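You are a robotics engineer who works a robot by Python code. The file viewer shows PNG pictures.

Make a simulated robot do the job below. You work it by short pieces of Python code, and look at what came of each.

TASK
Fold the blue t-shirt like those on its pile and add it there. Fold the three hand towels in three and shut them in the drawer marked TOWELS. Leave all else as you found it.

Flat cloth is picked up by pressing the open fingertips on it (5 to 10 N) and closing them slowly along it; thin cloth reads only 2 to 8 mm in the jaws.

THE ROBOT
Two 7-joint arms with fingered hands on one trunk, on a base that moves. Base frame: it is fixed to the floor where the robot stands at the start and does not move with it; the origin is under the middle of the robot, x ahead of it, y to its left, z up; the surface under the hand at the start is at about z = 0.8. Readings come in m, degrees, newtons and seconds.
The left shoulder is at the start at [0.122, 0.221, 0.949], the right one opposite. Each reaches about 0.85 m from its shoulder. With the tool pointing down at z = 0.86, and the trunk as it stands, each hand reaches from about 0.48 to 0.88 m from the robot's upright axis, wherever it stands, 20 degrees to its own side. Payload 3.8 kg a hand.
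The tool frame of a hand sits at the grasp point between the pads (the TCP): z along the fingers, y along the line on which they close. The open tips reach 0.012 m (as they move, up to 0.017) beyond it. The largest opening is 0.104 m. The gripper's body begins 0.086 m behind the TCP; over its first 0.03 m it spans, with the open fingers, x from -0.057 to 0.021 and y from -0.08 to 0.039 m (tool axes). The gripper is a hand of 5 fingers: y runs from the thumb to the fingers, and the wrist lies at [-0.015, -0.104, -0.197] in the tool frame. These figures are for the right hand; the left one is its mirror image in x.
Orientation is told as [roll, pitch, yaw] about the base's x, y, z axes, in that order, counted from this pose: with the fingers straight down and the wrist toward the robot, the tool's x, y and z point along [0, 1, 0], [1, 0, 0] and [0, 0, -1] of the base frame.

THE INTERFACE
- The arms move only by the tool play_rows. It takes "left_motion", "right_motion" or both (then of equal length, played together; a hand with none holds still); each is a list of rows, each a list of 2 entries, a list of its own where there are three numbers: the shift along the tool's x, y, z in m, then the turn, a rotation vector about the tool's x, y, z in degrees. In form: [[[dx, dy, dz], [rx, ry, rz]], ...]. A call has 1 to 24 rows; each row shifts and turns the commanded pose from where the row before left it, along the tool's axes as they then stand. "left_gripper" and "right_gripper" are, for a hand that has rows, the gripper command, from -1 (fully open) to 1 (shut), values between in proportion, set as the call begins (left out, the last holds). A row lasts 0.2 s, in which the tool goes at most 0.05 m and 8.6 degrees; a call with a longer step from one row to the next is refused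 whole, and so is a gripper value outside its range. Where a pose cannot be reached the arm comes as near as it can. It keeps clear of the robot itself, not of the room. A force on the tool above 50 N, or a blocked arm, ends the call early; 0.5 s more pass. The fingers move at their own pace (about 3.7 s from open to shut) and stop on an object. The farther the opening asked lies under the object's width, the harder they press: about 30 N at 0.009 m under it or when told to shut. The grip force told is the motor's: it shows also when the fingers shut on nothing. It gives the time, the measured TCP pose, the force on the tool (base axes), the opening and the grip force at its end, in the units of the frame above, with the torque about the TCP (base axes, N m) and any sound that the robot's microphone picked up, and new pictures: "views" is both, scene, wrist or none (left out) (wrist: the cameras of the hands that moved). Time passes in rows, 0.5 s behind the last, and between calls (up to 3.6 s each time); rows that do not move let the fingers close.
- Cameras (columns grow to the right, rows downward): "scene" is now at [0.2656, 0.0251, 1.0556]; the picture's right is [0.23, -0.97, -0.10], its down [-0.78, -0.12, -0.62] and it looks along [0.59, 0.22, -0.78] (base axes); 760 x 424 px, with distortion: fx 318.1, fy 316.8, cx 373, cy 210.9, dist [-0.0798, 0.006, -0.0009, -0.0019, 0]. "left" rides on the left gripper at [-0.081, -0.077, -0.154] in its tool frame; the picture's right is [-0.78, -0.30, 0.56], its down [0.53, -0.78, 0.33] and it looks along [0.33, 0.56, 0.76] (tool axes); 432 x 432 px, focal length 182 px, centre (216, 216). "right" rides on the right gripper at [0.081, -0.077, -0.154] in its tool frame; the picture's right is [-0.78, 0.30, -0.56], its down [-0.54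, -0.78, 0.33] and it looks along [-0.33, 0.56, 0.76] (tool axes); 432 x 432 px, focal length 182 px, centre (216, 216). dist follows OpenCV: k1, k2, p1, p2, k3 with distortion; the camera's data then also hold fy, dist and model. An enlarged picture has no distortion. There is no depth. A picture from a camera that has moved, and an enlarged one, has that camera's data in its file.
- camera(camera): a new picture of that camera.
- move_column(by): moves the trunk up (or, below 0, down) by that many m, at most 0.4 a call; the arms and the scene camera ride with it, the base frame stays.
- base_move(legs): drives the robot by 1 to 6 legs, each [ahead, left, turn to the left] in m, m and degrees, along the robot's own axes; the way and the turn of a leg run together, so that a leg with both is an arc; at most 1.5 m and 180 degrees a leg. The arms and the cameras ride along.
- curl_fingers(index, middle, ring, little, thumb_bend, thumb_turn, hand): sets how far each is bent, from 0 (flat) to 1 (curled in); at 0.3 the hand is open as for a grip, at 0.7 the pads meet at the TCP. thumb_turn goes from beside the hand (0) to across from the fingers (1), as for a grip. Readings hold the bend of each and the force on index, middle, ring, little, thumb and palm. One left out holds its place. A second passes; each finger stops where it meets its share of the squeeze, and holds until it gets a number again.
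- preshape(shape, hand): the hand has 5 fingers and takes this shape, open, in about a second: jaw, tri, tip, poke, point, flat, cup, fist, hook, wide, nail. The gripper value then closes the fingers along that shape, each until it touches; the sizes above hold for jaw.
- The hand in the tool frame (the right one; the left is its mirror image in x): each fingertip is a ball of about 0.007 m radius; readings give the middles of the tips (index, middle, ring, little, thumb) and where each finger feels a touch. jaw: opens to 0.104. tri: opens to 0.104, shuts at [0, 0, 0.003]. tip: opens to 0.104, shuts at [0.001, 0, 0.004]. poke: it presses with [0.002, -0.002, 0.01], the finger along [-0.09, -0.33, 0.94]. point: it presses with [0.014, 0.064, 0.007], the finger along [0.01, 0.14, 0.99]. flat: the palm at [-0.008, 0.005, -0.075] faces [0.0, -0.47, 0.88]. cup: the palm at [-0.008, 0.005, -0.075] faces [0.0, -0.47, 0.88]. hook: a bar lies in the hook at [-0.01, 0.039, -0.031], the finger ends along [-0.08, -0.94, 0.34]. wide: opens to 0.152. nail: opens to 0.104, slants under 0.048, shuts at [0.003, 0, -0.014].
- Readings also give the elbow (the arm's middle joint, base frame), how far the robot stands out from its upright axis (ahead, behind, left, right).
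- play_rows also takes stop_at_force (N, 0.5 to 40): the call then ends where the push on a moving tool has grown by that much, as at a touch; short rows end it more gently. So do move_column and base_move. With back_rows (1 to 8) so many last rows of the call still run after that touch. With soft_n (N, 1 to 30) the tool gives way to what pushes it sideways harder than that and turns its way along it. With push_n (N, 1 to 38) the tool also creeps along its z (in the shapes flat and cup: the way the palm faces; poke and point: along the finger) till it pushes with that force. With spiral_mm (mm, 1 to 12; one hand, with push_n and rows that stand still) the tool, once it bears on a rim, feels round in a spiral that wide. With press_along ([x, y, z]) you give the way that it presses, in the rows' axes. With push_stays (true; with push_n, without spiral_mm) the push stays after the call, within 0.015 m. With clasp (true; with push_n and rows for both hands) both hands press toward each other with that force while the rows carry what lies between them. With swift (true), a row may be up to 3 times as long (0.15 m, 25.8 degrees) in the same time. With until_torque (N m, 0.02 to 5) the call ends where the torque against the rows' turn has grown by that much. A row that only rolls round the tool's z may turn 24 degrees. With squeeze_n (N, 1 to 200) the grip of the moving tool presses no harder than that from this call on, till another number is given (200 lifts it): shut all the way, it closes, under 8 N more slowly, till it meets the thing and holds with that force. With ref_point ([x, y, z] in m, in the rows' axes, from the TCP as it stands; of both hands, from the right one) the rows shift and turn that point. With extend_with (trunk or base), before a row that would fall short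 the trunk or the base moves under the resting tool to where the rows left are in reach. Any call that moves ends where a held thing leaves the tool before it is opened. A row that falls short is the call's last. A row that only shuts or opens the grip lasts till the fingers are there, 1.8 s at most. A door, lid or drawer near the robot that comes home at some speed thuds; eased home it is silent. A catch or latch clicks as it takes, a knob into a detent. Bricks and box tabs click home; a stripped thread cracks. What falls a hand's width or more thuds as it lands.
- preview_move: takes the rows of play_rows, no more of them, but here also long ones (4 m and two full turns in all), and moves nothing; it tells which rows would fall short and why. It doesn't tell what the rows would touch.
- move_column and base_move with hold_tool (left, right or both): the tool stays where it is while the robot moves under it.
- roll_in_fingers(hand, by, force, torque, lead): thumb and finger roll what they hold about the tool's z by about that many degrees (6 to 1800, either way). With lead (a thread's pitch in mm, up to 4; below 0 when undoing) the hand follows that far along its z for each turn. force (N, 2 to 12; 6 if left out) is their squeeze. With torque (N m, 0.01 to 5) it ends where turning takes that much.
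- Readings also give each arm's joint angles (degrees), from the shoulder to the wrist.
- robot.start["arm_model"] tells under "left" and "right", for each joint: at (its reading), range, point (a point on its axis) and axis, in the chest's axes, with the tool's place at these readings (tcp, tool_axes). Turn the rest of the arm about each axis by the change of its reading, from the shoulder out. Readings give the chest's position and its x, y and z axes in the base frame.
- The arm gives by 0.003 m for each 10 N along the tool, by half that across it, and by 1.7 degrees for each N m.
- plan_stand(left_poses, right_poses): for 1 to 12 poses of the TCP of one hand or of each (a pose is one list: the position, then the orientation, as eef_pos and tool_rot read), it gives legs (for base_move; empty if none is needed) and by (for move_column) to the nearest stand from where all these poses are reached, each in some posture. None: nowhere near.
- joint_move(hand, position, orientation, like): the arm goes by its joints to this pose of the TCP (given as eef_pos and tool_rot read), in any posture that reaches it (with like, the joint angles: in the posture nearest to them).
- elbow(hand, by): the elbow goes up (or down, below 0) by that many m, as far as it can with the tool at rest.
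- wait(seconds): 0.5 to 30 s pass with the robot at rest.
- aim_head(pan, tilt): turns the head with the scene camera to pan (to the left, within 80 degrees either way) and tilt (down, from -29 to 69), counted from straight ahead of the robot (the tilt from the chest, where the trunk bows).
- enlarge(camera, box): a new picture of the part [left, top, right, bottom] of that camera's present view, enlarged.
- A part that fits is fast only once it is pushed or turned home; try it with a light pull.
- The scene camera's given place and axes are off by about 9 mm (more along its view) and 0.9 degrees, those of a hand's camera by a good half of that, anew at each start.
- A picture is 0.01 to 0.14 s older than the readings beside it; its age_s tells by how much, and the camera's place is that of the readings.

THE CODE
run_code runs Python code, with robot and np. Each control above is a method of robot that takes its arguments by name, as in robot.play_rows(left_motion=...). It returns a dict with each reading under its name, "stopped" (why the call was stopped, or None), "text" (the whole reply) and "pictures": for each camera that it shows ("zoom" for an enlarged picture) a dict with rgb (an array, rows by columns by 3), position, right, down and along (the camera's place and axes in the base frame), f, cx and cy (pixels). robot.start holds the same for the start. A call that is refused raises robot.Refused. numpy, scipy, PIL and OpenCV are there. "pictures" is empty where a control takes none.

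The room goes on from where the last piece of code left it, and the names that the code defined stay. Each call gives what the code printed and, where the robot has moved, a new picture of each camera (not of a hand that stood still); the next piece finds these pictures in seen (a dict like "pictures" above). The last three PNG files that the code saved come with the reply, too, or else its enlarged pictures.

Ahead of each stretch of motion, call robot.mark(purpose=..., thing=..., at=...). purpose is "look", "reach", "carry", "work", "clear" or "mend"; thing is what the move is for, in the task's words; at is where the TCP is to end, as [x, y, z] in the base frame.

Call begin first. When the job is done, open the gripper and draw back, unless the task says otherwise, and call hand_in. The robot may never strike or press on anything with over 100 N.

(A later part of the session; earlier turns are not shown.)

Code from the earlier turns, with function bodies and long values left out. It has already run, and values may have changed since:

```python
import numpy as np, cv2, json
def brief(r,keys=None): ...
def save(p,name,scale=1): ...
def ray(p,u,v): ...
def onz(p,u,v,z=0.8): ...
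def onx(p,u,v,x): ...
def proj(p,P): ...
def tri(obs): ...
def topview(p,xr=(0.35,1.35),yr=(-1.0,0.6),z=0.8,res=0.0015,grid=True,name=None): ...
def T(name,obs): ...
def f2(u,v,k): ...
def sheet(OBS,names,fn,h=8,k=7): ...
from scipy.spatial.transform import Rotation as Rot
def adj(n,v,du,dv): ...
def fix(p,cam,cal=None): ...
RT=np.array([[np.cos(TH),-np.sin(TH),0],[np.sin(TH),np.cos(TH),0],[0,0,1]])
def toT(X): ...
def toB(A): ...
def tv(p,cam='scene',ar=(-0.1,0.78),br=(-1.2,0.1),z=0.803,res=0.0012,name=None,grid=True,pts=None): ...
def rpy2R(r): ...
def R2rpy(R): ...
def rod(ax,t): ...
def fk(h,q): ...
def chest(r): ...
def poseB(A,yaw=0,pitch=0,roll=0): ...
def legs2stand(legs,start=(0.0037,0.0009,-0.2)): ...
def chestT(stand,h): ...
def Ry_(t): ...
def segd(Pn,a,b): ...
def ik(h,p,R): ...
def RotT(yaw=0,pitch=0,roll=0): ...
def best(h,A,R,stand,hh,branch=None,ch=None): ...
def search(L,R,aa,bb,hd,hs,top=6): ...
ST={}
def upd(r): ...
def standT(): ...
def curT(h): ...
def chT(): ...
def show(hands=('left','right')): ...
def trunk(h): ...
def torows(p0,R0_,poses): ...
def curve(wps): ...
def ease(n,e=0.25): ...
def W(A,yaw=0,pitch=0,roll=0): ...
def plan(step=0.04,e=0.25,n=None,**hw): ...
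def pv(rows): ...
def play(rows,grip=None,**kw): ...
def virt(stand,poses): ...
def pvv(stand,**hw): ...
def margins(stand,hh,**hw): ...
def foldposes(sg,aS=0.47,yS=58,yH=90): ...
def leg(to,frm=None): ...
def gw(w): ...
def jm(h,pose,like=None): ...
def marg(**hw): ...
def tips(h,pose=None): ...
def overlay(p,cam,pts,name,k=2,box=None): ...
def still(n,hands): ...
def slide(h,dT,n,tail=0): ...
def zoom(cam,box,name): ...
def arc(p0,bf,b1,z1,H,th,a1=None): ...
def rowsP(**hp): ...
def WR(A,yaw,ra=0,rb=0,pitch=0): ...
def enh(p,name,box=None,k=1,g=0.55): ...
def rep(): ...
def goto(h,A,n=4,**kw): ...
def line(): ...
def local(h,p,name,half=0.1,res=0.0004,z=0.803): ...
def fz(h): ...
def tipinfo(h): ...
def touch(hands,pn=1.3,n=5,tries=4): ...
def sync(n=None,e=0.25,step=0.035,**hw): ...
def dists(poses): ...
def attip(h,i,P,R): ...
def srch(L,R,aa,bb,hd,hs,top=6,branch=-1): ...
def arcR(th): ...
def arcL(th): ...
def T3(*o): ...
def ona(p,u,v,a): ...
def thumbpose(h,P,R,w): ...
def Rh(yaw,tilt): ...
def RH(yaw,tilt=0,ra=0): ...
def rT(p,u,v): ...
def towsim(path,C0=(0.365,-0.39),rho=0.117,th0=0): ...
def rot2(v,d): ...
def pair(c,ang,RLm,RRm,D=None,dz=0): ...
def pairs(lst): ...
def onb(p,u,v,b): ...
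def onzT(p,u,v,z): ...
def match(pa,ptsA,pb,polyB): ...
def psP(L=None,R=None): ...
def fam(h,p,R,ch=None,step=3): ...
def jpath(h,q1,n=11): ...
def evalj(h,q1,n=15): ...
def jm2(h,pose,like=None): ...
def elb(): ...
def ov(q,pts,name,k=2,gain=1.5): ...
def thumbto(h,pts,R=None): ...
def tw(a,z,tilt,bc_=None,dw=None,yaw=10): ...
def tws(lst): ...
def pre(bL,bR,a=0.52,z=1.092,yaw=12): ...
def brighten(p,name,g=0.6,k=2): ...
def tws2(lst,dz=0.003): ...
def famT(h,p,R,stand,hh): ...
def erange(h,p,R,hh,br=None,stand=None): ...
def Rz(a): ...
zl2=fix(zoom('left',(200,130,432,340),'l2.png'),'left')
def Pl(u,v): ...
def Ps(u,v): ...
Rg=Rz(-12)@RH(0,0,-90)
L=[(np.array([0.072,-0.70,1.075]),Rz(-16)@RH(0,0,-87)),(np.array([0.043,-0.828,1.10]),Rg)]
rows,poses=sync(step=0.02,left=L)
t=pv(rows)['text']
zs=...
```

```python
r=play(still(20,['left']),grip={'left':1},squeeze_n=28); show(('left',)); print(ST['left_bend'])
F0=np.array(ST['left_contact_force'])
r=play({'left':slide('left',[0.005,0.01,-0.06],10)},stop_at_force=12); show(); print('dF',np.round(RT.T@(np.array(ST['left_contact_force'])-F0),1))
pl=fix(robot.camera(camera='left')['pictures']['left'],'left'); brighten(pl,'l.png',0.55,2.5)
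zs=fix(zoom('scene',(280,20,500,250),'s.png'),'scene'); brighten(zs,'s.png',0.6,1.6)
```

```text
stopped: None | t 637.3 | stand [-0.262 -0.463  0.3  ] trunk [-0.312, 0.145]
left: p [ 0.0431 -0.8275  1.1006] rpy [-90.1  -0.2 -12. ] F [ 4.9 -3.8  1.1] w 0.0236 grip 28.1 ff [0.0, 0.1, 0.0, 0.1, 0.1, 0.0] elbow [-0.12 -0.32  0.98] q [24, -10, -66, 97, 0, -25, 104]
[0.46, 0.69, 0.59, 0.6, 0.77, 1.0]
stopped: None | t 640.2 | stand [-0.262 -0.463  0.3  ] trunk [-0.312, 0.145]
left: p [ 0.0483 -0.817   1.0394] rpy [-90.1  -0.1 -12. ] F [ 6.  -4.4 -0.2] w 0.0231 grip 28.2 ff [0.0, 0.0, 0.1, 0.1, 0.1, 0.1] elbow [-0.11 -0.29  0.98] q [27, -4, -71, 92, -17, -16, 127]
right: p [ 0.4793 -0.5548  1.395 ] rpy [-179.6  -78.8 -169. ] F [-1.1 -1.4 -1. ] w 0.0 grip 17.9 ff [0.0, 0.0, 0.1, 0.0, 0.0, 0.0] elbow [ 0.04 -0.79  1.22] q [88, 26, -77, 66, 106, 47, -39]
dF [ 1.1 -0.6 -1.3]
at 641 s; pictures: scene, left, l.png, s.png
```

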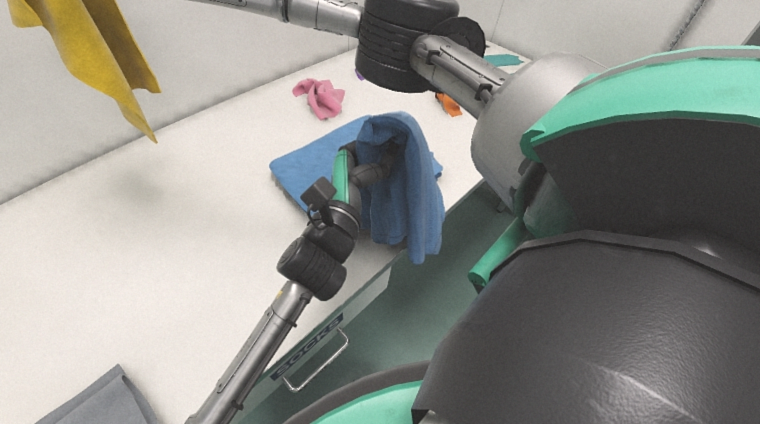

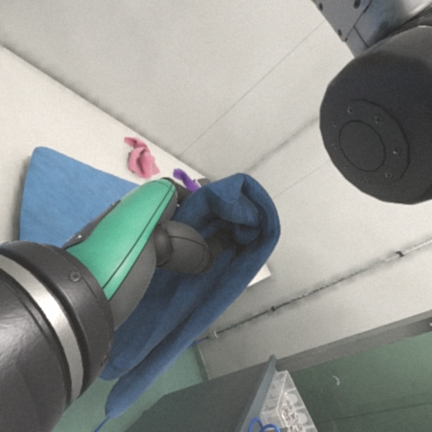

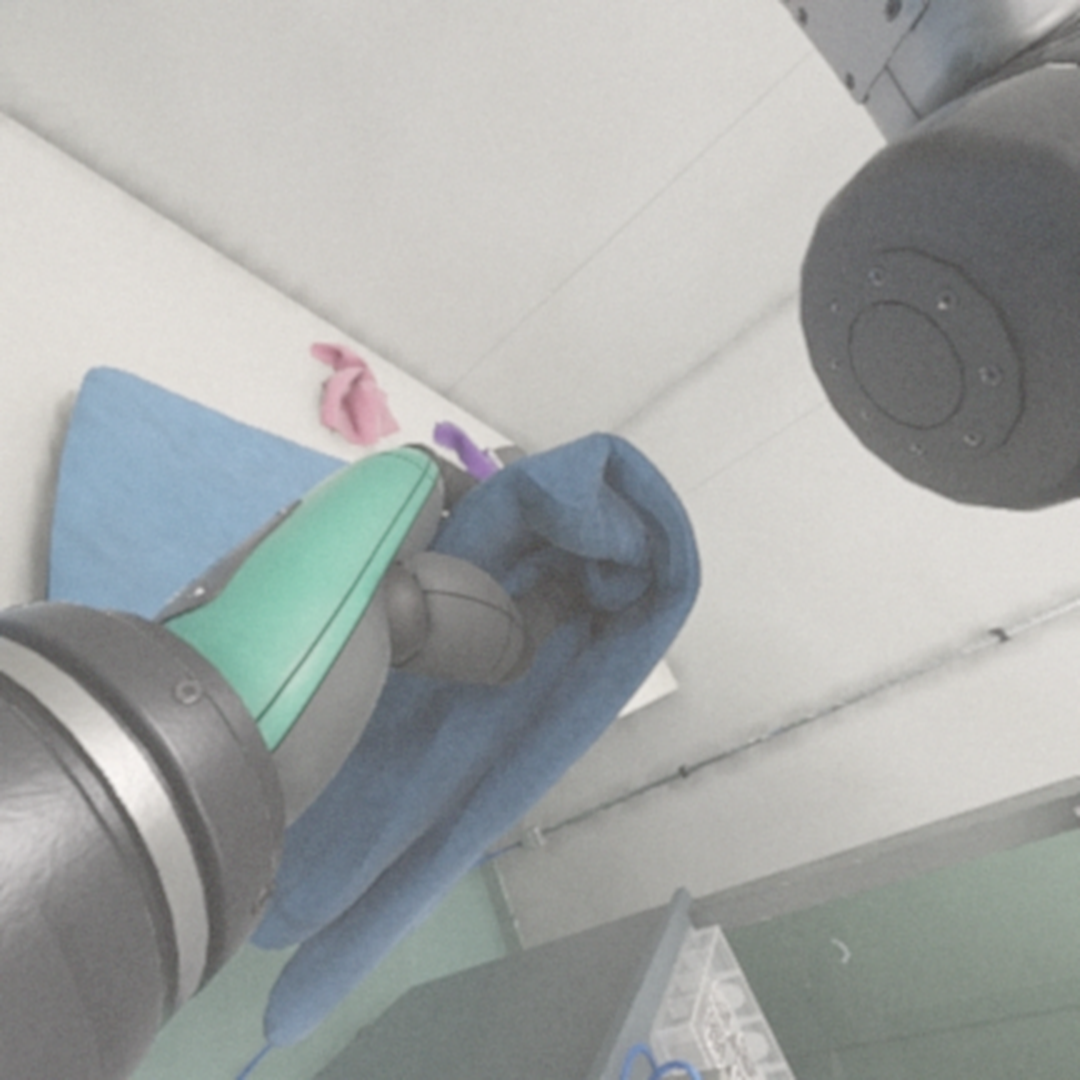

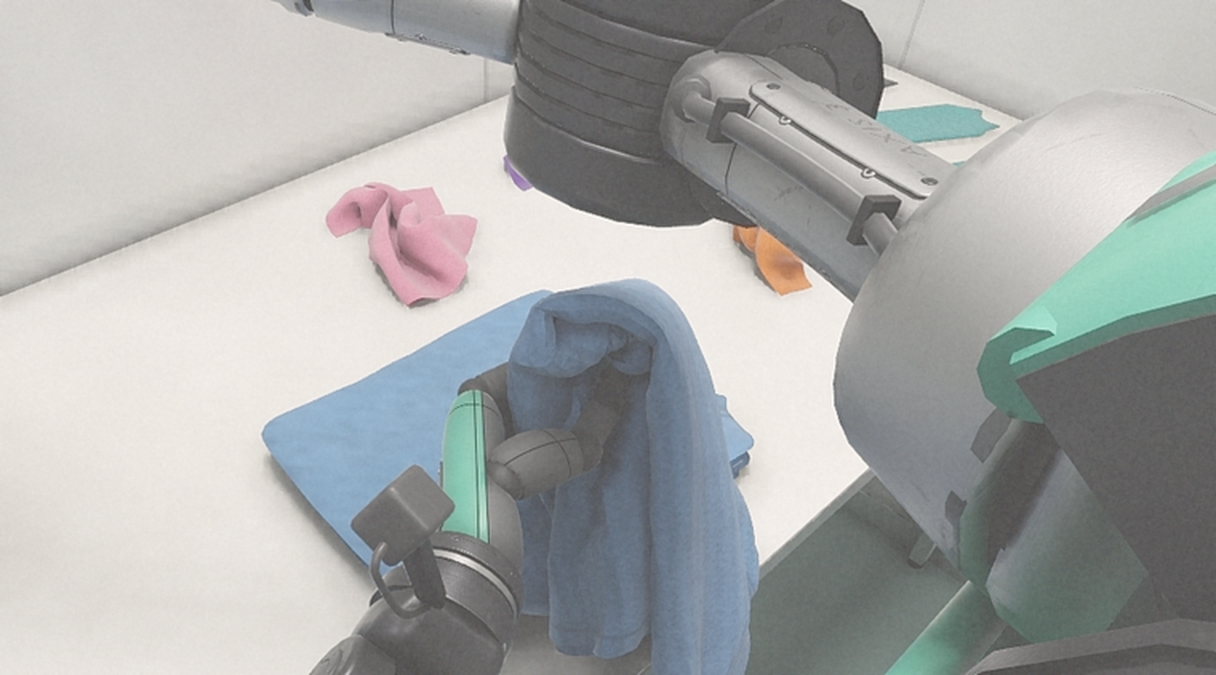

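```python
R0s=np.array([[0,0,1],[0,1,0],[-1,0,0.]])
def Rside(yaw,dip): return Rz(yaw)@Rot.from_euler('y',dip,degrees=True).as_matrix()@R0s
print(np.round(Rside(-102,0),2),np.round(curT('left')[1],2))
L=[(np.array(p),Rside(y,d)) for p,y,d in[((0.09,-0.70,1.085),-88,0),((0.21,-0.54,1.11),-64,10),((0.32,-0.43,1.065),-42,20),((0.35,-0.31,0.965),-22,32),((0.37,-0.19,0.897),-8,40)]]
for p,R in L: print(erange('left',p,R,0.25,-1),erange('left',p,R,0.25,1))
rows,poses=sync(step=0.028,left=L); print(len(rows['left']))
t=pv(rows)['text']; print(t[:600]); print(np.round(tips('left',L[-1]),3))
```

```text
[[ 0.    0.98 -0.21]
 [ 0.   -0.21 -0.98]
 [-1.    0.    0.  ]] [[ 0.    0.98 -0.21]
 [-0.   -0.21 -0.98]
 [-1.    0.    0.  ]]
(0.384, 'low', [-0.21, -0.27, 0.95], 'fwd', [0.05, -0.23, 1.24], 'best m', 29) (0.384, 'low', [-0.28, -0.34, 0.97], 'fwd', [0.05, -0.23, 1.24], 'best m', 18)
(0.337, 'low', [-0.21, -0.27, 0.95], 'fwd', [0.02, -0.13, 1.31], 'best m', 18) ('none', np.float64(0.3368901106061363))
(0.395, 'low', [-0.16, -0.28, 0.96], 'fwd', [0.02, -0.14, 1.32], 'best m', 32) (0.395, 'low', [-0.16, -0.28, 0.96], 'fwd', [-0.12, -0.19, 0.98], 'best m', 7)
(0.442, 'low', [-0.16, -0.27, 0.96], 'fwd', [0.03, -0.14, 1.29], 'best m', 43) (0.442, 'low', [-0.16, -0.27, 0.96], 'fwd', [0.03, -0.14, 1.29], 'best m', 20)
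(0.494, 'low', [-0.13, -0.25, 0.97], 'fwd', [0.03, -0.12, 1.25], 'best m', 42) (0.494, 'low', [-0.13, -0.25, 0.97], 'fwd', [0.03, -0.12, 1.25], 'best m', 23)
29
every row is in reach
left fingertips at the last pose, as now bent (base frame): [[0.796, 0.114, 0.895], [0.786, 0.082, 0.883], [0.771, 0.099, 0.874], [0.751, 0.1, 0.871], [0.791, 0.086, 0.905]]
[[ 0.384 -0.157  0.896]
 [ 0.367 -0.186  0.883]
 [ 0.356 -0.167  0.875]
 [ 0.337 -0.162  0.871]
 [ 0.373 -0.183  0.906]]
at 641 s; pictures: scene
```

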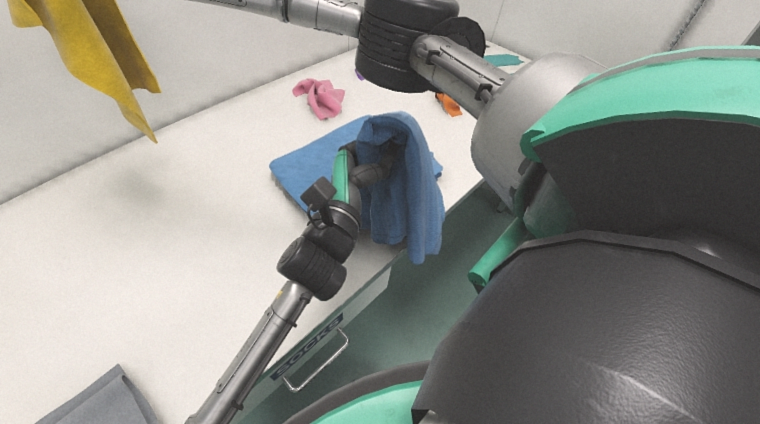

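```python
L1=L[:2]+[(np.array([0.31,-0.44,1.10]),Rside(-44,19))]
rows,poses=sync(step=0.028,left=L1)
robot.mark(purpose='mend',thing='blue t-shirt',at=list(toB(L[-1][0])))
r=upd(robot.aim_head(pan=-10,tilt=40))
r=play(rows); show()
ps=fix(robot.camera(camera='scene')['pictures']['scene'],'scene'); brighten(ps,'s.png',0.75,2)
```

```text
stopped: None | t 646.0 | stand [-0.262 -0.463  0.3  ] trunk [-0.312, 0.145]
left: p [ 0.3101 -0.4393  1.0993] rpy [-70.9   0.5  46.2] F [ 3.5 -0.5 -2. ] w 0.0232 grip 28.1 ff [0.0, 0.0, 0.0, 0.0, 0.0, 0.0] elbow [-0.08 -0.15  1.01] q [32, 22, -41, 118, -13, -66, 125]
right: p [ 0.4795 -0.5548  1.3951] rpy [-179.6  -78.8 -169.1] F [-1.1 -1.2 -1.2] w 0.0 grip 18.0 ff [0.0, 0.0, 0.0, 0.0, 0.1, 0.1] elbow [ 0.04 -0.79  1.22] q [88, 26, -77, 66, 106, 47, -39]
at 646 s; pictures: scene, left, s.png
```

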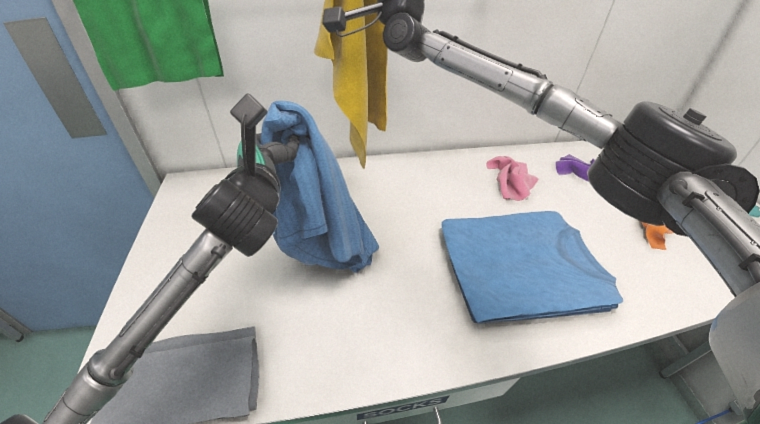

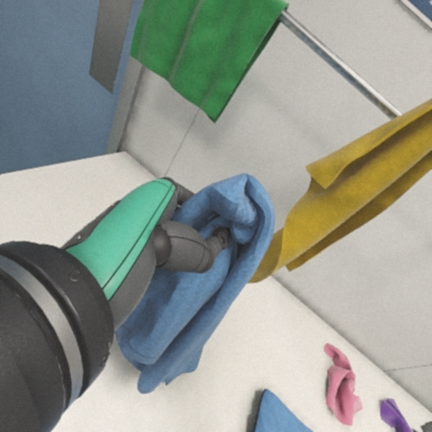

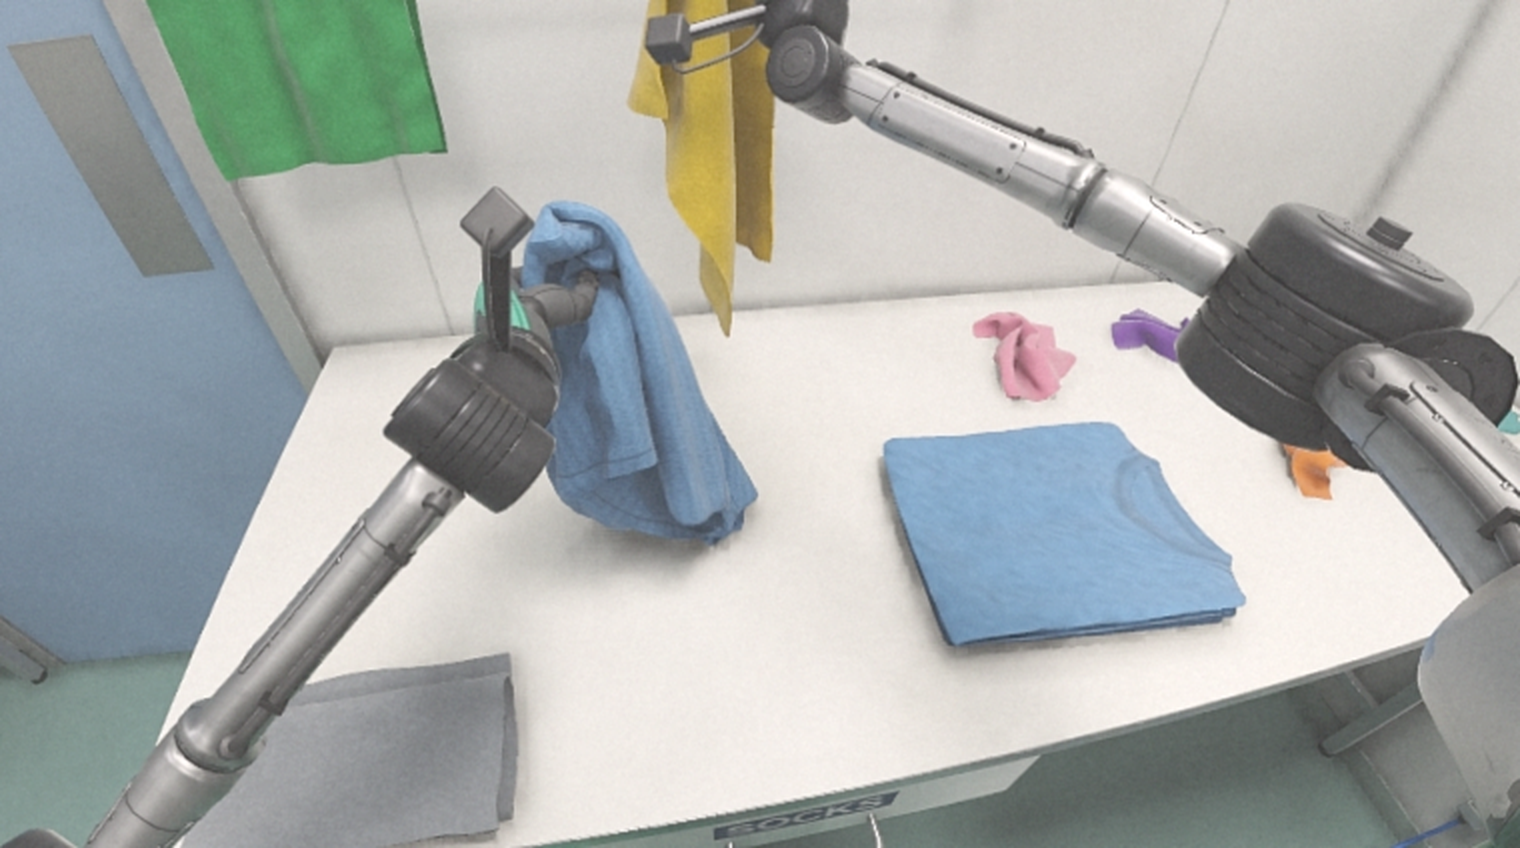

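```python
L2=[(np.array(p),Rside(y,d)) for p,y,d in[((0.345,-0.36,1.02),-30,28),((0.37,-0.27,0.95),-18,38),((0.385,-0.19,0.895),-8,48)]]
for p,R in L2: print(erange('left',p,R,0.25,-1))
rows,poses=sync(step=0.026,left=L2)
t=pv(rows)['text']; print(t[:100])
if t.startswith('every row'):
    r=play(rows); show(('left',))
    robot.mark(purpose='clear',thing='blue t-shirt',at=list(toB(curT('left')[0])))
    r=play(still(9,['left']),grip={'left':gw(0.096)}); show(('left',))
    ps=fix(robot.camera(camera='scene')['pictures']['scene'],'scene'); brighten(ps,'s.png',0.75,2)
```

```text
(0.419, 'low', [-0.15, -0.27, 0.96], 'fwd', [0.02, -0.15, 1.33], 'best m', 37)
(0.465, 'low', [-0.13, -0.26, 0.97], 'fwd', [0.03, -0.13, 1.28], 'best m', 42)
(0.515, 'low', [-0.1, -0.25, 0.98], 'fwd', [0.01, -0.09, 1.19], 'best m', 41)
every row is in reach
left fingertips at the last pose, as now bent (base frame): [[0.812, 0.118, 0.
stopped: None | t 649.7 | stand [-0.262 -0.463  0.3  ] trunk [-0.312, 0.145]
left: p [ 0.3863 -0.1903  0.8965] rpy [-42.1  -0.1  81.9] F [ 0.5  0.8 -0.4] w 0.0232 grip 28.4 ff [0.0, 0.0, 0.0, 0.1, 0.1, 0.0] elbow [-0.07 -0.14  1.02] q [34, 23, -34, 82, -15, -76, 126]
stopped: None | t 652.5 | stand [-0.262 -0.463  0.3  ] trunk [-0.312, 0.145]
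left: p [ 0.3861 -0.1906  0.8968] rpy [-42.1  -0.2  82. ] F [0.3 0.9 0. ] w 0.0968 grip 0.1 ff [0.1, 0.1, 0.0, 0.0, 0.1, 0.0] elbow [-0.07 -0.14  1.02] q [34, 23, -34, 82, -15, -76, 126]
at 652 s; pictures: scene, left, s.png
```

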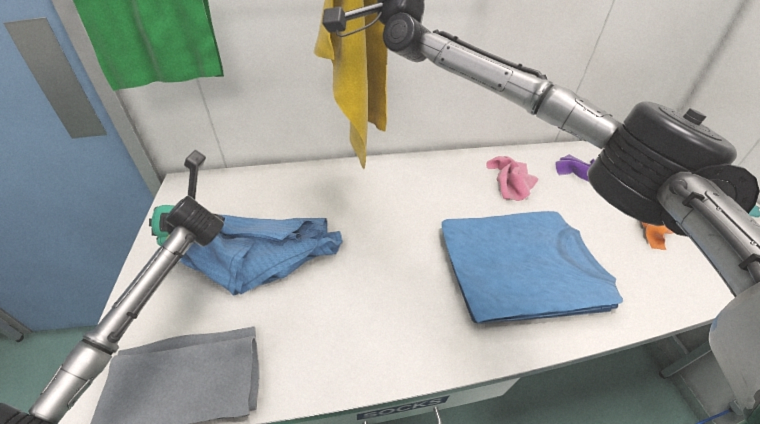

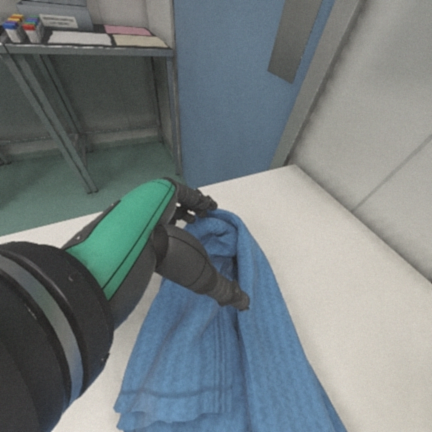

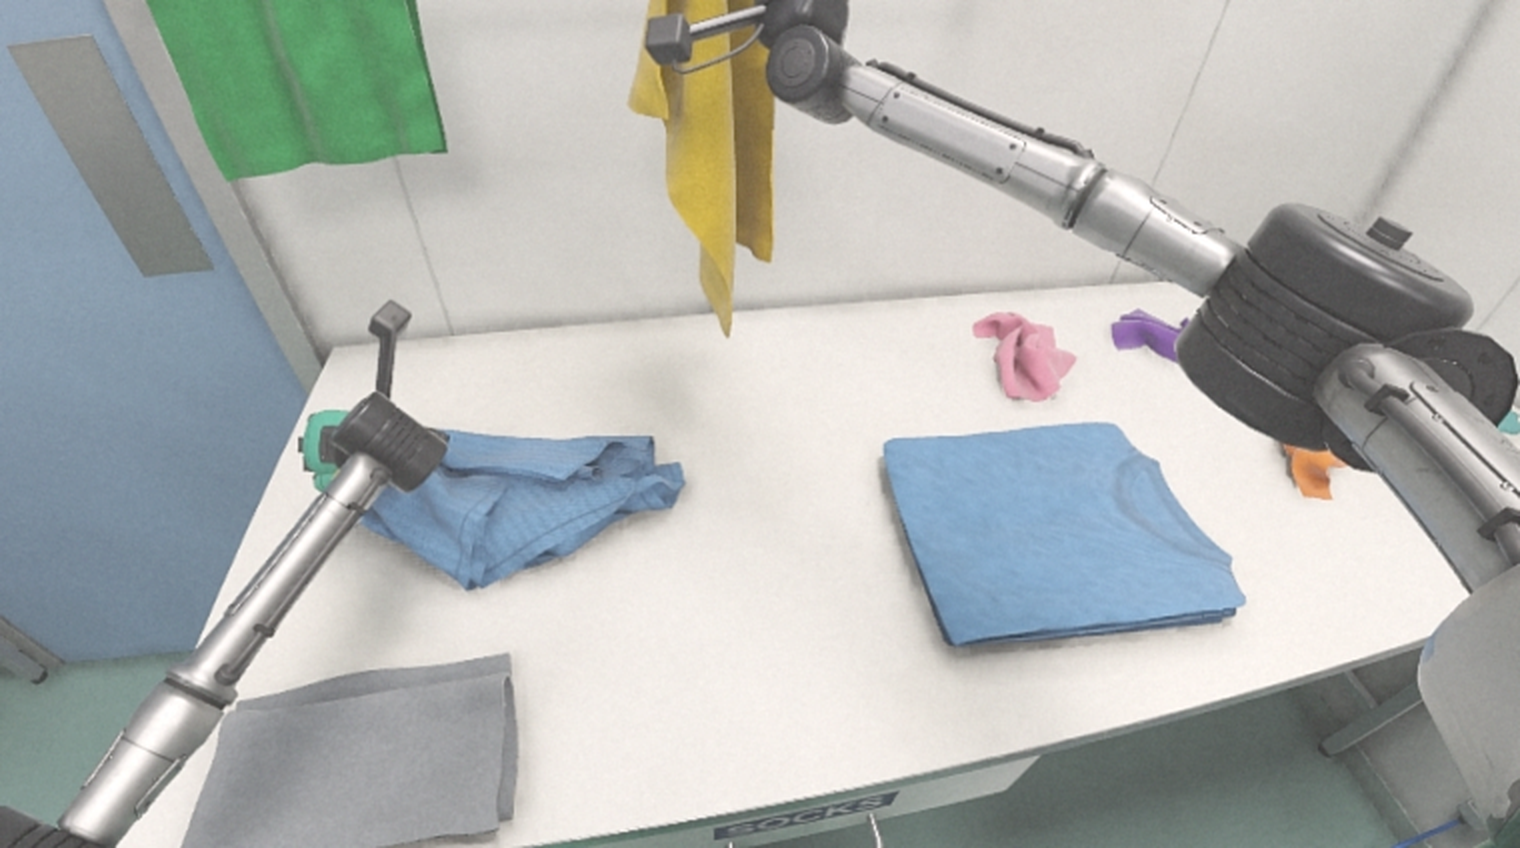

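```python
pL,RL_=curT('left'); pR,RR_=curT('right')
RLa=Rz(10)@RH(0,10,-60)
L=[(pL+[-0.035,0.005,0.06],Rside(-10,50)),(np.array([0.33,-0.24,1.07]),Rside(-35,50)),(np.array([0.33,-0.31,1.15]),RLa)]
Rr=[(pR+[-0.01,0,0],RH(12,92)),(np.array([0.41,-0.55,1.38]),RH(11,66)),(np.array([0.36,-0.55,1.36]),RH(10,40))]
for p,R in L: print('L',erange('left',p,R,0.25,-1))
for p,R in Rr: print('R',erange('right',p,R,0.25,-1),erange('right',p,R,0.25,1))
rows,poses=sync(step=0.028,left=L,right=Rr); print(len(rows['left']))
t=pv(rows)['text']; print(t[:600])
```

```text
L (0.461, 'low', [-0.11, -0.25, 0.98], 'fwd', [-0.01, -0.06, 1.25], 'best m', 34)
L (0.399, 'low', [-0.09, -0.24, 0.99], 'fwd', [-0.06, -0.08, 1.4], 'best m', 32)
L (0.413, 'low', [-0.07, -0.21, 1.0], 'fwd', [-0.05, -0.32, 1.03], 'best m', 36)
R (0.529, 'low', [0.01, -0.65, 1.1], 'fwd', [0.03, -0.79, 1.18], 'best m', 51) (0.529, 'low', [0.01, -0.65, 1.1], 'fwd', [0.03, -0.79, 1.18], 'best m', 49)
R (0.457, 'low', [0.01, -0.64, 1.09], 'fwd', [0.02, -0.75, 1.12], 'best m', 47) ('none', np.float64(0.45666563401137744))
R (0.454, 'low', [0.03, -0.62, 1.14], 'fwd', [0.04, -0.71, 1.16], 'best m', 47) (0.454, 'low', [0.04, -0.75, 1.18], 'fwd', [0.04, -0.75, 1.18], 'best m', 37)
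14
every row is in reach
left fingertips at the last pose, as now bent (base frame): [[0.821, -0.024, 1.158], [0.819, -0.016, 1.143], [0.814, -0.006, 1.131], [0.802, 0.014, 1.126], [0.723, -0.074, 1.143]]
right fingertips at the last pose, as now bent (base frame): [[0.848, -0.269, 1.358], [0.853, -0.285, 1.357], [0.853, -0.301, 1.359], [0.852, -0.319, 1.37], [0.839, -0.278, 1.349]]
at 652 s; pictures: scene
```

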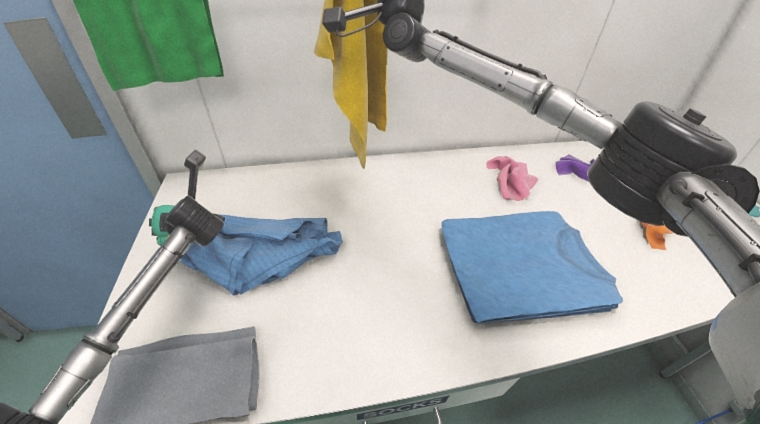

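```python
robot.mark(purpose='mend',thing='yellow hand towel',at=list(toB(L[-1][0])))
r=play(rows,grip={'left':gw(0.08)}); show()
r=upd(robot.aim_head(pan=0,tilt=22))
ps=fix(r['pictures']['scene'],'scene'); brighten(ps,'s.png',0.85,2)
pl=fix(robot.camera(camera='left')['pictures']['left'],'left'); brighten(pl,'l.png',0.7,2.5)
pr=fix(robot.camera(camera='right')['pictures']['right'],'right'); brighten(pr,'r.png',0.7,2.5)
```

```text
stopped: None | t 657.9 | stand [-0.262 -0.463  0.3  ] trunk [-0.312, 0.145]
left: p [ 0.3291 -0.3096  1.1501] rpy [-60.6  -5.1  18.6] F [ 3.9 -1.2 -1.1] w 0.0817 grip 0.2 ff [0.1, 0.0, 0.0, 0.0, 0.0, 0.0] elbow [-0.09 -0.06  1.06] q [34, 40, -15, 110, 54, -53, 67]
right: p [ 0.36   -0.5498  1.3594] rpy [  0.3 -40.1   9.8] F [-0.4 -0.4 -0.3] w 0.0 grip 18.2 ff [0.0, 0.1, 0.1, 0.0, 0.0, 0.0] elbow [ 0.05 -0.73  1.16] q [73, 12, -24, 98, 17, -83, 22]
at 662 s; pictures: scene, right, left, s.png, l.png, r.png
```

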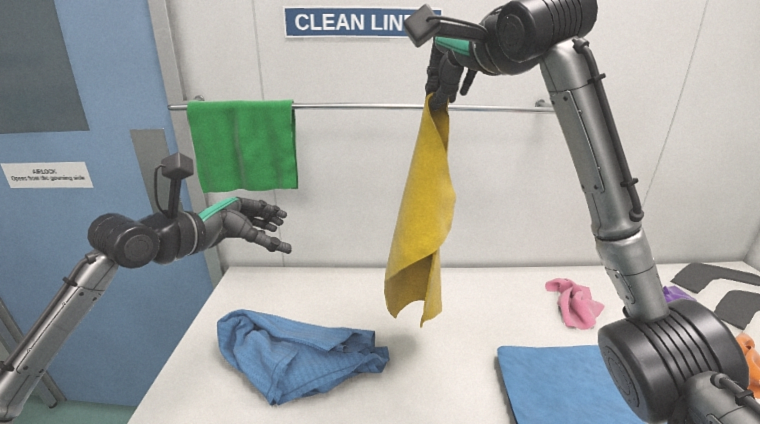

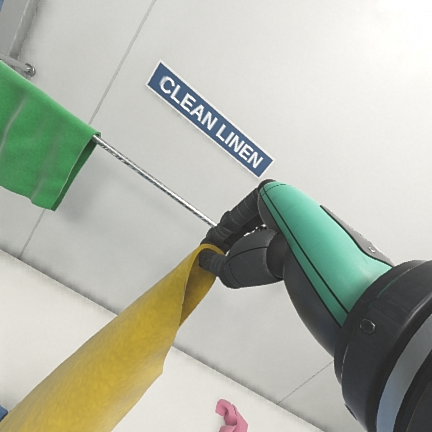

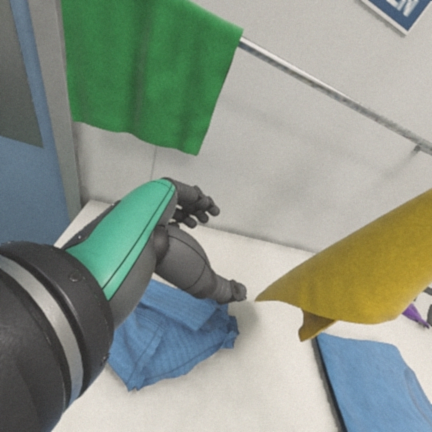

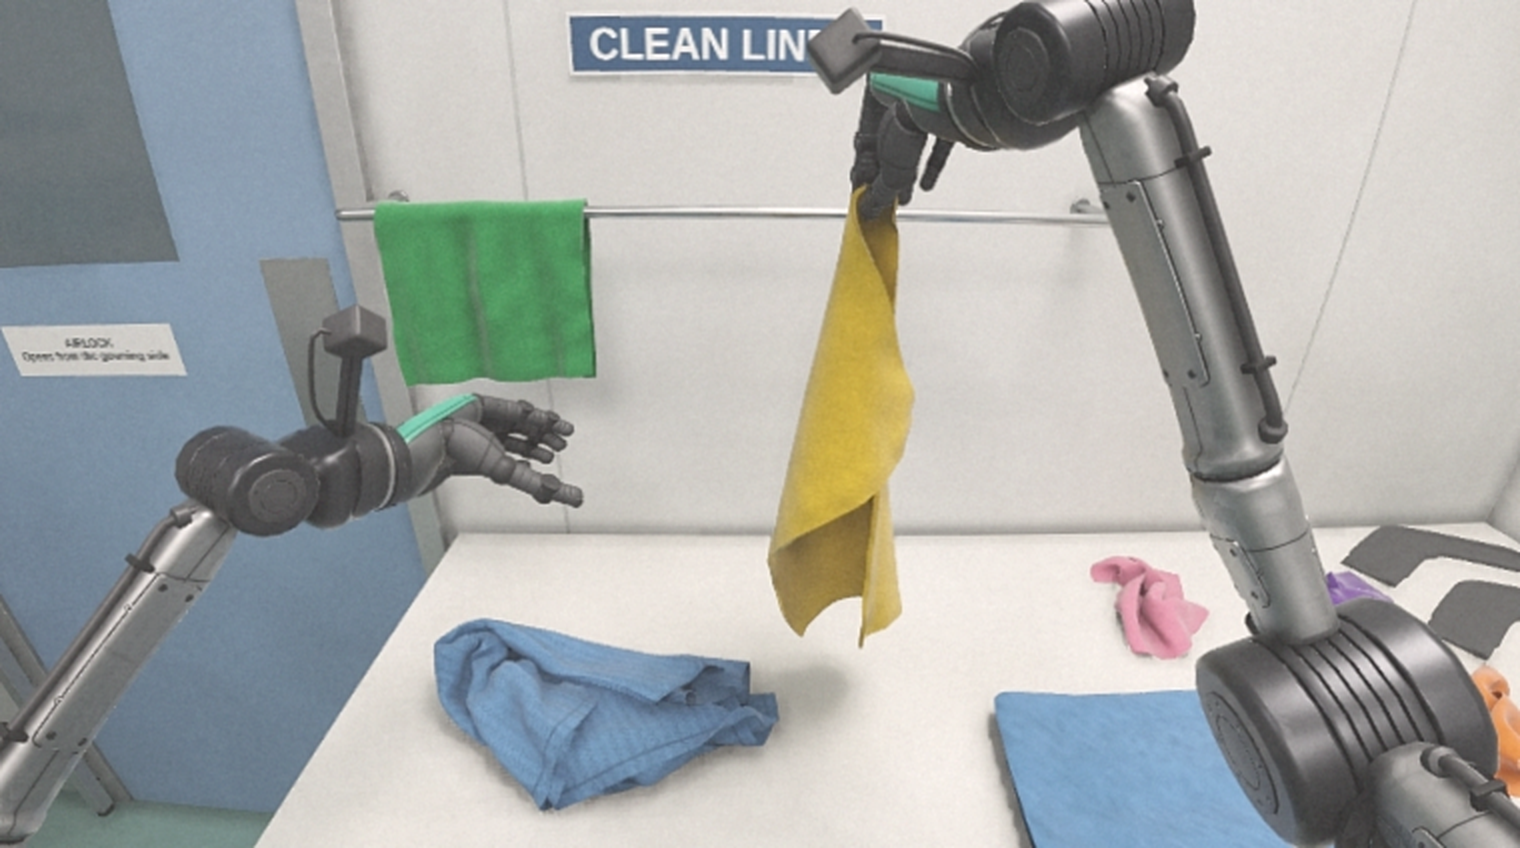

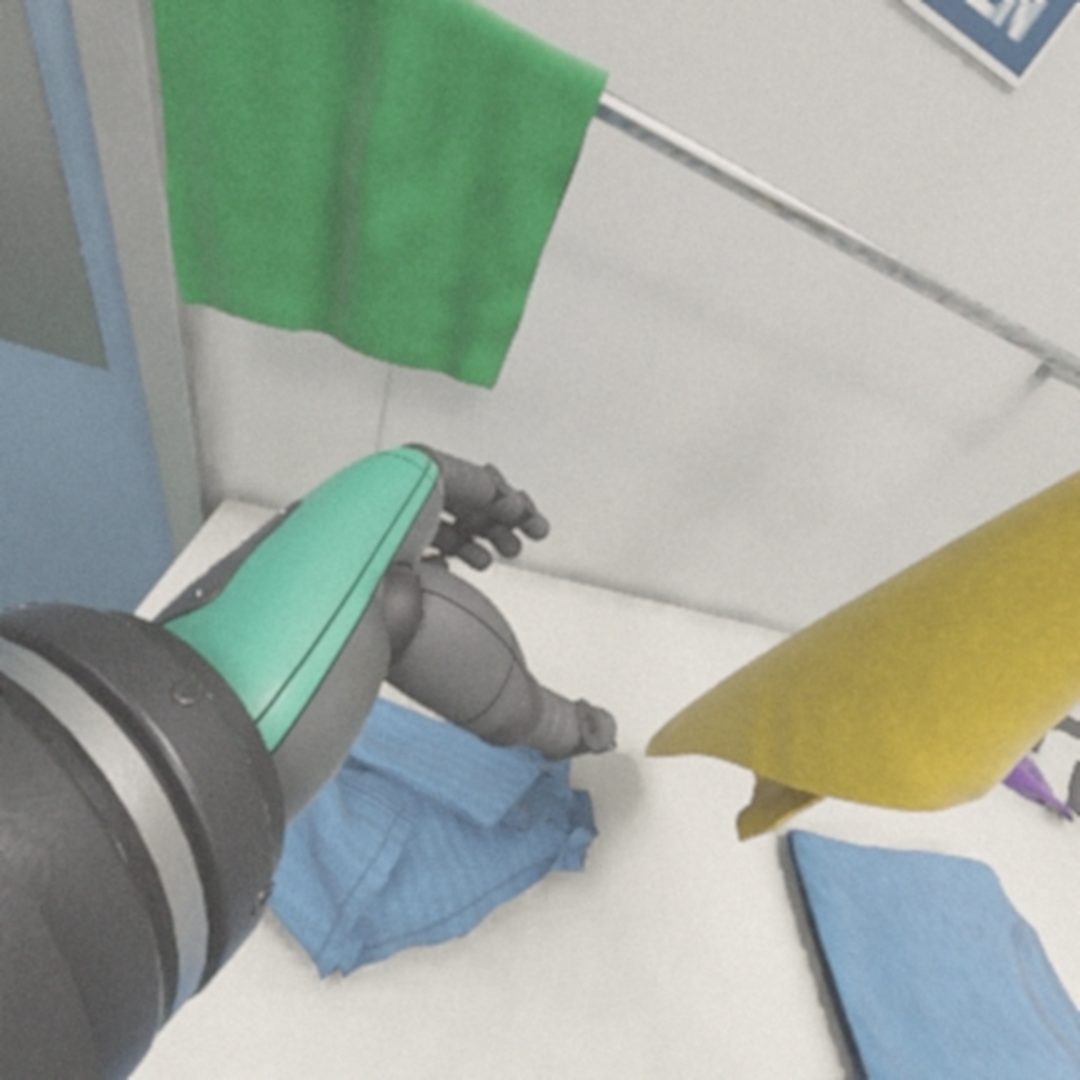

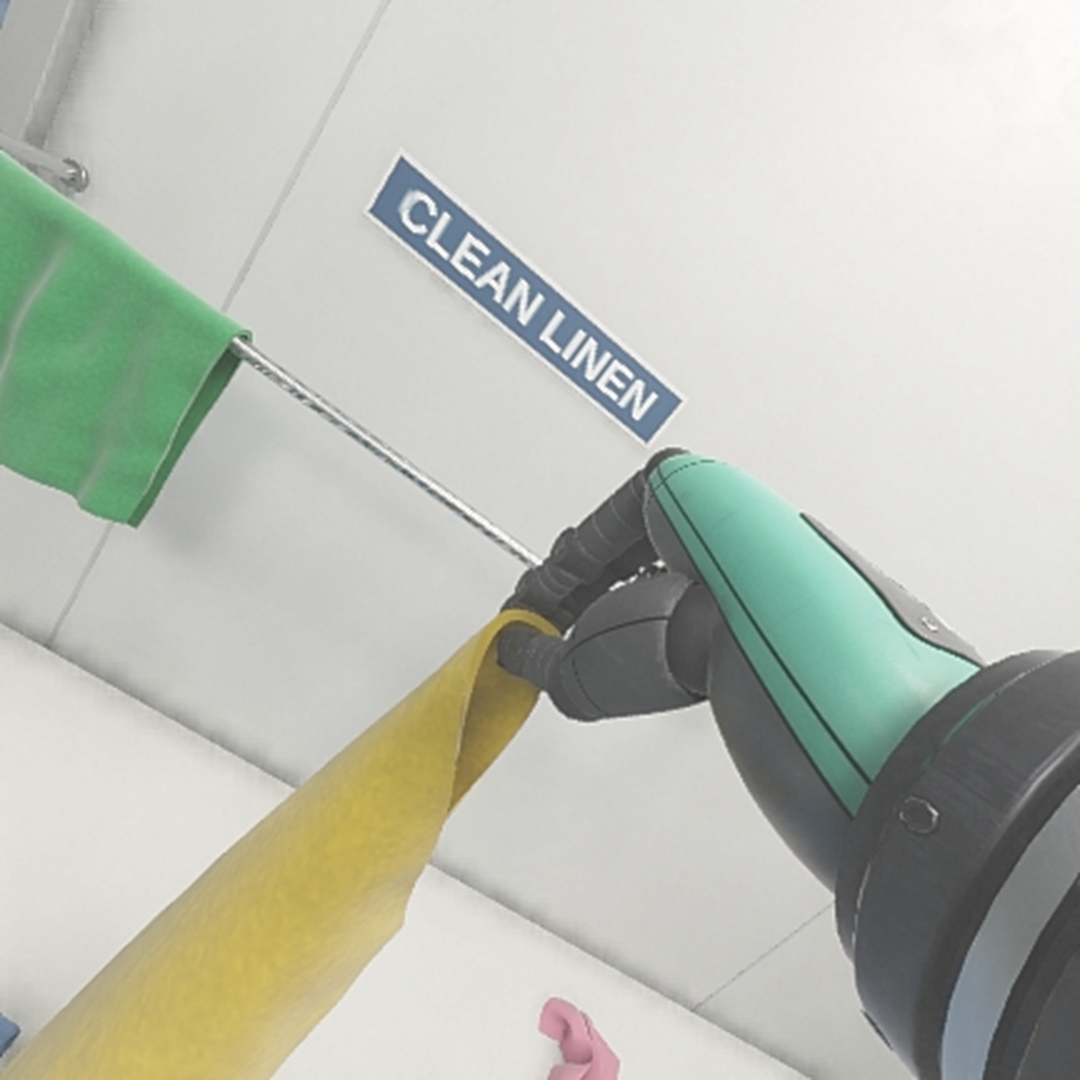

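```python
zs=fix(zoom('scene',(370,80,490,330),'s.png'),'scene'); brighten(zs,'s.png',0.85,2)
print('corner',T3((ps,456,197),(pr,161,370)))
print('edge'); match(pr,np.array([(470,700),(457,780),(430,855),(405,920)])/2.5,ps,np.array([(860,190),(858,215),(875,260),(893,310),(900,350),(912,392)])/2)
st=tuple(standT())
for yw in(-50,-70,-90):
  for tl in(10,25,40):
    for a_,b_ in((0.30,-0.55),(0.30,-0.65),(0.24,-0.60)):
        bb=best('right',(a_,b_,1.33),RH(yw,tl),st,0.25,branch=-1)
        print(yw,tl,a_,b_,round(float(bb[0])),round(float(bb[2]),2),bb[1][0] if bb[1] else None)
```

```text
corner (array([ 0.3432, -0.5959,  1.2043]), [0.0021, 0.0021])
edge
[188. 280.] [429. 104.] (array([ 0.2972, -0.5335,  1.3556]), [0.0, 0.0])
[182.8 312. ] [440. 136.] (array([ 0.3219, -0.5567,  1.3086]), [0.0, 0.0])
[172. 342.] [442. 142.] (array([ 0.2943, -0.5544,  1.3057]), [0.0, 0.0])
[162. 368.] [443. 146.] (array([ 0.2751, -0.5518,  1.3059]), [0.0, 0.0])
-50 10 0.3 -0.55 19 0.56 [ 146.    2. -128.   62.  104.  -95.   90.]
-50 10 0.3 -0.65 20 0.53 [ 146.   20. -124.   75.   92.  -95.   88.]
-50 10 0.24 -0.6 17 0.5 [ 153.   18. -123.   85.   99.  -98.   97.]
-50 25 0.3 -0.55 18 0.54 [ 148.    0. -129.   72.   92.  -95.   98.]
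-50 25 0.3 -0.65 19 0.5 [ 147.   19. -125.   85.   79.  -96.   97.]
-50 25 0.24 -0.6 14 0.47 [ 154.   16. -123.   94.   87. -101.  104.]
-50 40 0.3 -0.55 17 0.51 [ 148.   -2. -130.   80.   80.  -98.  106.]
-50 40 0.3 -0.65 16 0.47 [ 150.   16. -131.   94.   70.  -97.  106.]
-50 40 0.24 -0.6 13 0.44 [ 156.   10. -128.  101.   79. -102.  112.]
-70 10 0.3 -0.55 8 0.6 [ 140.  -12. -139.   39.  113. -107.   94.]
-70 10 0.3 -0.65 11 0.57 [ 144.    7. -133.   59.  101. -104.   96.]
-70 10 0.24 -0.6 11 0.54 [ 154.    4. -136.   72.  113. -104.  105.]
-70 25 0.3 -0.55 7 0.59 [ 141.  -15. -140.   46.  102. -108.   98.]
-70 25 0.3 -0.65 10 0.55 [ 146.    3. -137.   67.   93. -104.  102.]
-70 25 0.24 -0.6 9 0.52 [ 156.   -2. -138.   77.  106. -105.  109.]
-70 40 0.3 -0.55 4 0.58 [ 140.  -19. -142.   52.   93. -109.  102.]
-70 40 0.3 -0.65 8 0.53 [ 145.    0. -139.   73.   83. -107.  107.]
-70 40 0.24 -0.6 7 0.51 [ 155.   -7. -139.   81.   97. -108.  113.]
-90 10 0.3 -0.55 -125 0.65 None
-90 10 0.3 -0.65 -1 0.61 [ 135.   -7. -148.   33.  113. -115.   98.]
-90 10 0.24 -0.6 0 0.58 [ 149.   -8. -147.   55.  125. -114.  111.]
-90 25 0.3 -0.55 -125 0.65 None
-90 25 0.3 -0.65 -2 0.61 [ 133.  -10. -146.   36.   99. -117.   99.]
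-90 25 0.24 -0.6 -3 0.58 [ 147.  -13. -148.   55.  115. -118.  110.]
-90 40 0.3 -0.55 -125 0.65 None
-90 40 0.3 -0.65 -2 0.6 [  88.  -25.   -1.   41.  -95. -117.   56.]
-90 40 0.24 -0.6 -6 0.57 [ 144.  -18. -151.   57.  105. -121.  109.]
at 666 s; pictures: s.png
```

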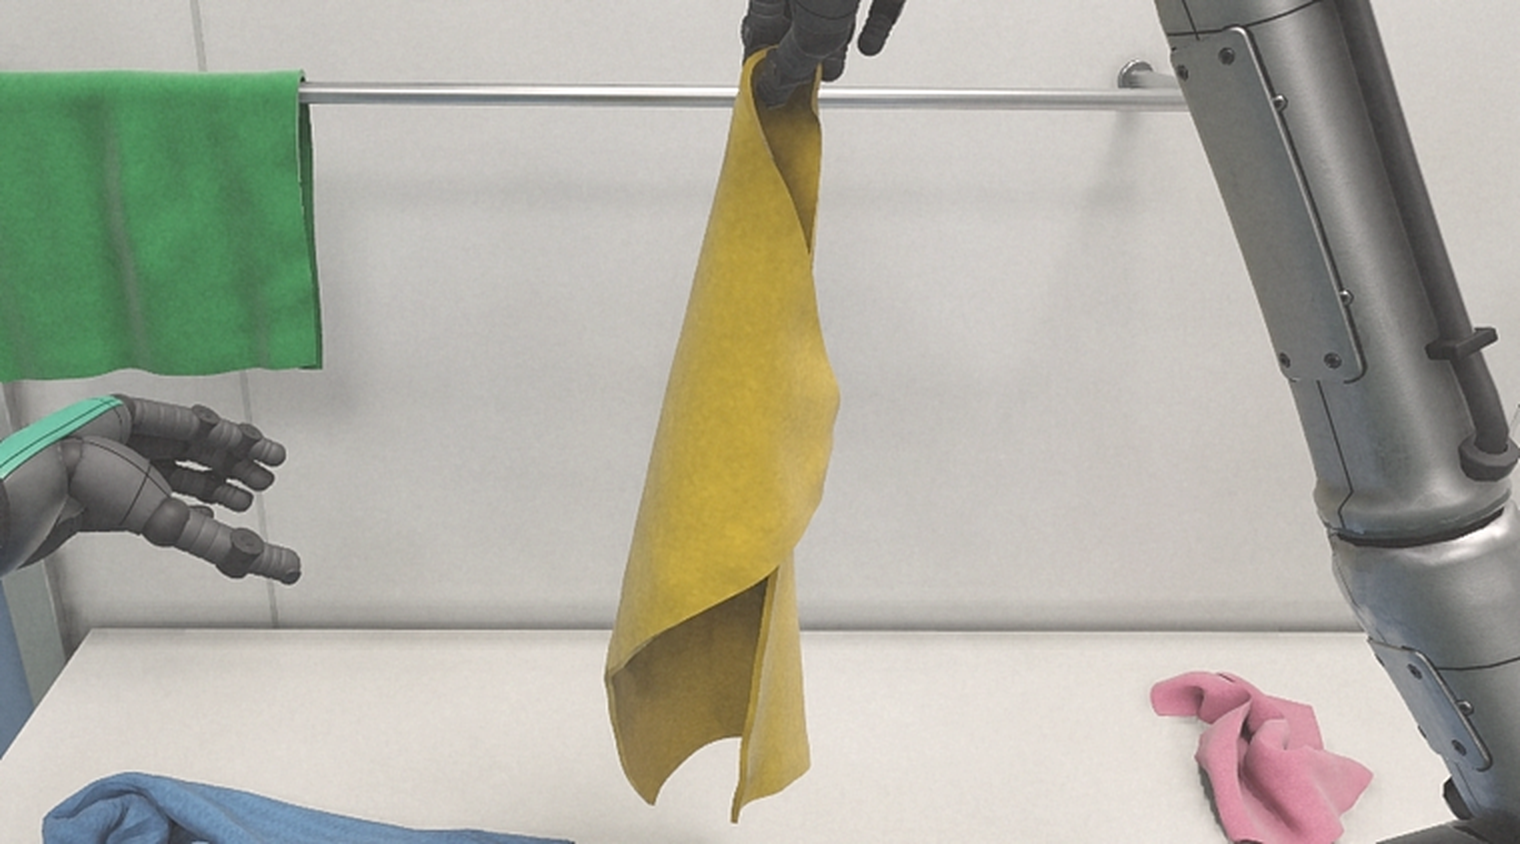

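```python
for tl in(60,80,95):
  for ra in(-40,-60,-80):
    for yw in(10,-10):
        R=Rz(yw)@RH(0,tl,ra)
        b1=best('right',(0.40,-0.50,1.36),R,st,0.25,branch=-1); b2=best('right',(0.40,-0.50,1.36),R,st,0.25,branch=1)
        print(tl,ra,yw,round(float(b1[0])),b1[1][0],'|',round(float(b2[0])))
for yw in(-30,-10,10):
  for dip in(-15,0,20):
    bb=best('left',(0.37,-0.49,1.17),Rside(yw,dip),st,0.25,branch=-1); print(yw,dip,round(float(bb[0])),bb[1][0])
```

```text
60 -40 10 57 [111.  34. -89.  95.  16. -48.  43.] | 2
60 -40 -10 43 [118.  20. -98.  87.  18. -72.  50.] | 18
60 -60 10 56 [111.  33. -89.  95.  19. -48.  21.] | 4
60 -60 -10 43 [111.  20. -90.  86.  15. -72.  24.] | 20
60 -80 10 55 [110.  32. -89.  95.  22. -48.  -1.] | 7
60 -80 -10 41 [111.  18. -90.  85.  18. -71.   3.] | 20
80 -40 10 63 [ 94.  40. -79.  97. -19. -30.  59.] | 11
80 -40 -10 54 [105.  31. -91.  97. -11. -59.  55.] | 8
80 -60 10 64 [ 97.  41. -79.  96.   2. -22.  24.] | 17
80 -60 -10 55 [107.  32. -90.  97.  -0. -51.  31.] | -7
80 -80 10 64 [103.  41. -83.  95.  31. -20. -16.] | 27
80 -80 -10 55 [109.  32. -89.  96.  15. -48.   3.] | 0
95 -40 10 64 [ 91.  41. -81.  92. -70. -25. 107.] | 57
95 -40 -10 58 [ 94.  35. -85.  96. -37. -46.  66.] | 23
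95 -60 10 61 [ 77.  38. -55.  90. 100.  -5. -90.] | 66
95 -60 -10 62 [ 98.  39. -84.  98. -19. -33.  39.] | 9
95 -80 10 62 [  85.   39.  -60.   88.  101.  -19. -100.] | 66
95 -80 -10 63 [102.  40. -83.  97.  17. -27.  -6.] | 13
-30 -15 26 [  96.   12. -116.   88.  -10.  -89. -145.]
-30 0 25 [ 40.   2. -44.  95. -44. -63. 147.]
-30 20 31 [ 59.   9. -55.  95. -15. -84. 137.]
-10 -15 13 [ 104.   -9. -129.   72.   20. -102. -138.]
-10 0 17 [ 111.   -6. -126.   79.   32.  -97. -149.]
-10 20 16 [ 59.  -7. -52.  79. -33. -98. 142.]
10 -15 4 [  76.  -19.  -89.   40.  -25. -108. -166.]
10 0 5 [  96.  -18. -114.   50.   25. -110. -162.]
10 20 4 [  74.  -19.  -60.   51.  -26. -111.  159.]
at 666 s; pictures: none, as the robot has not moved
```

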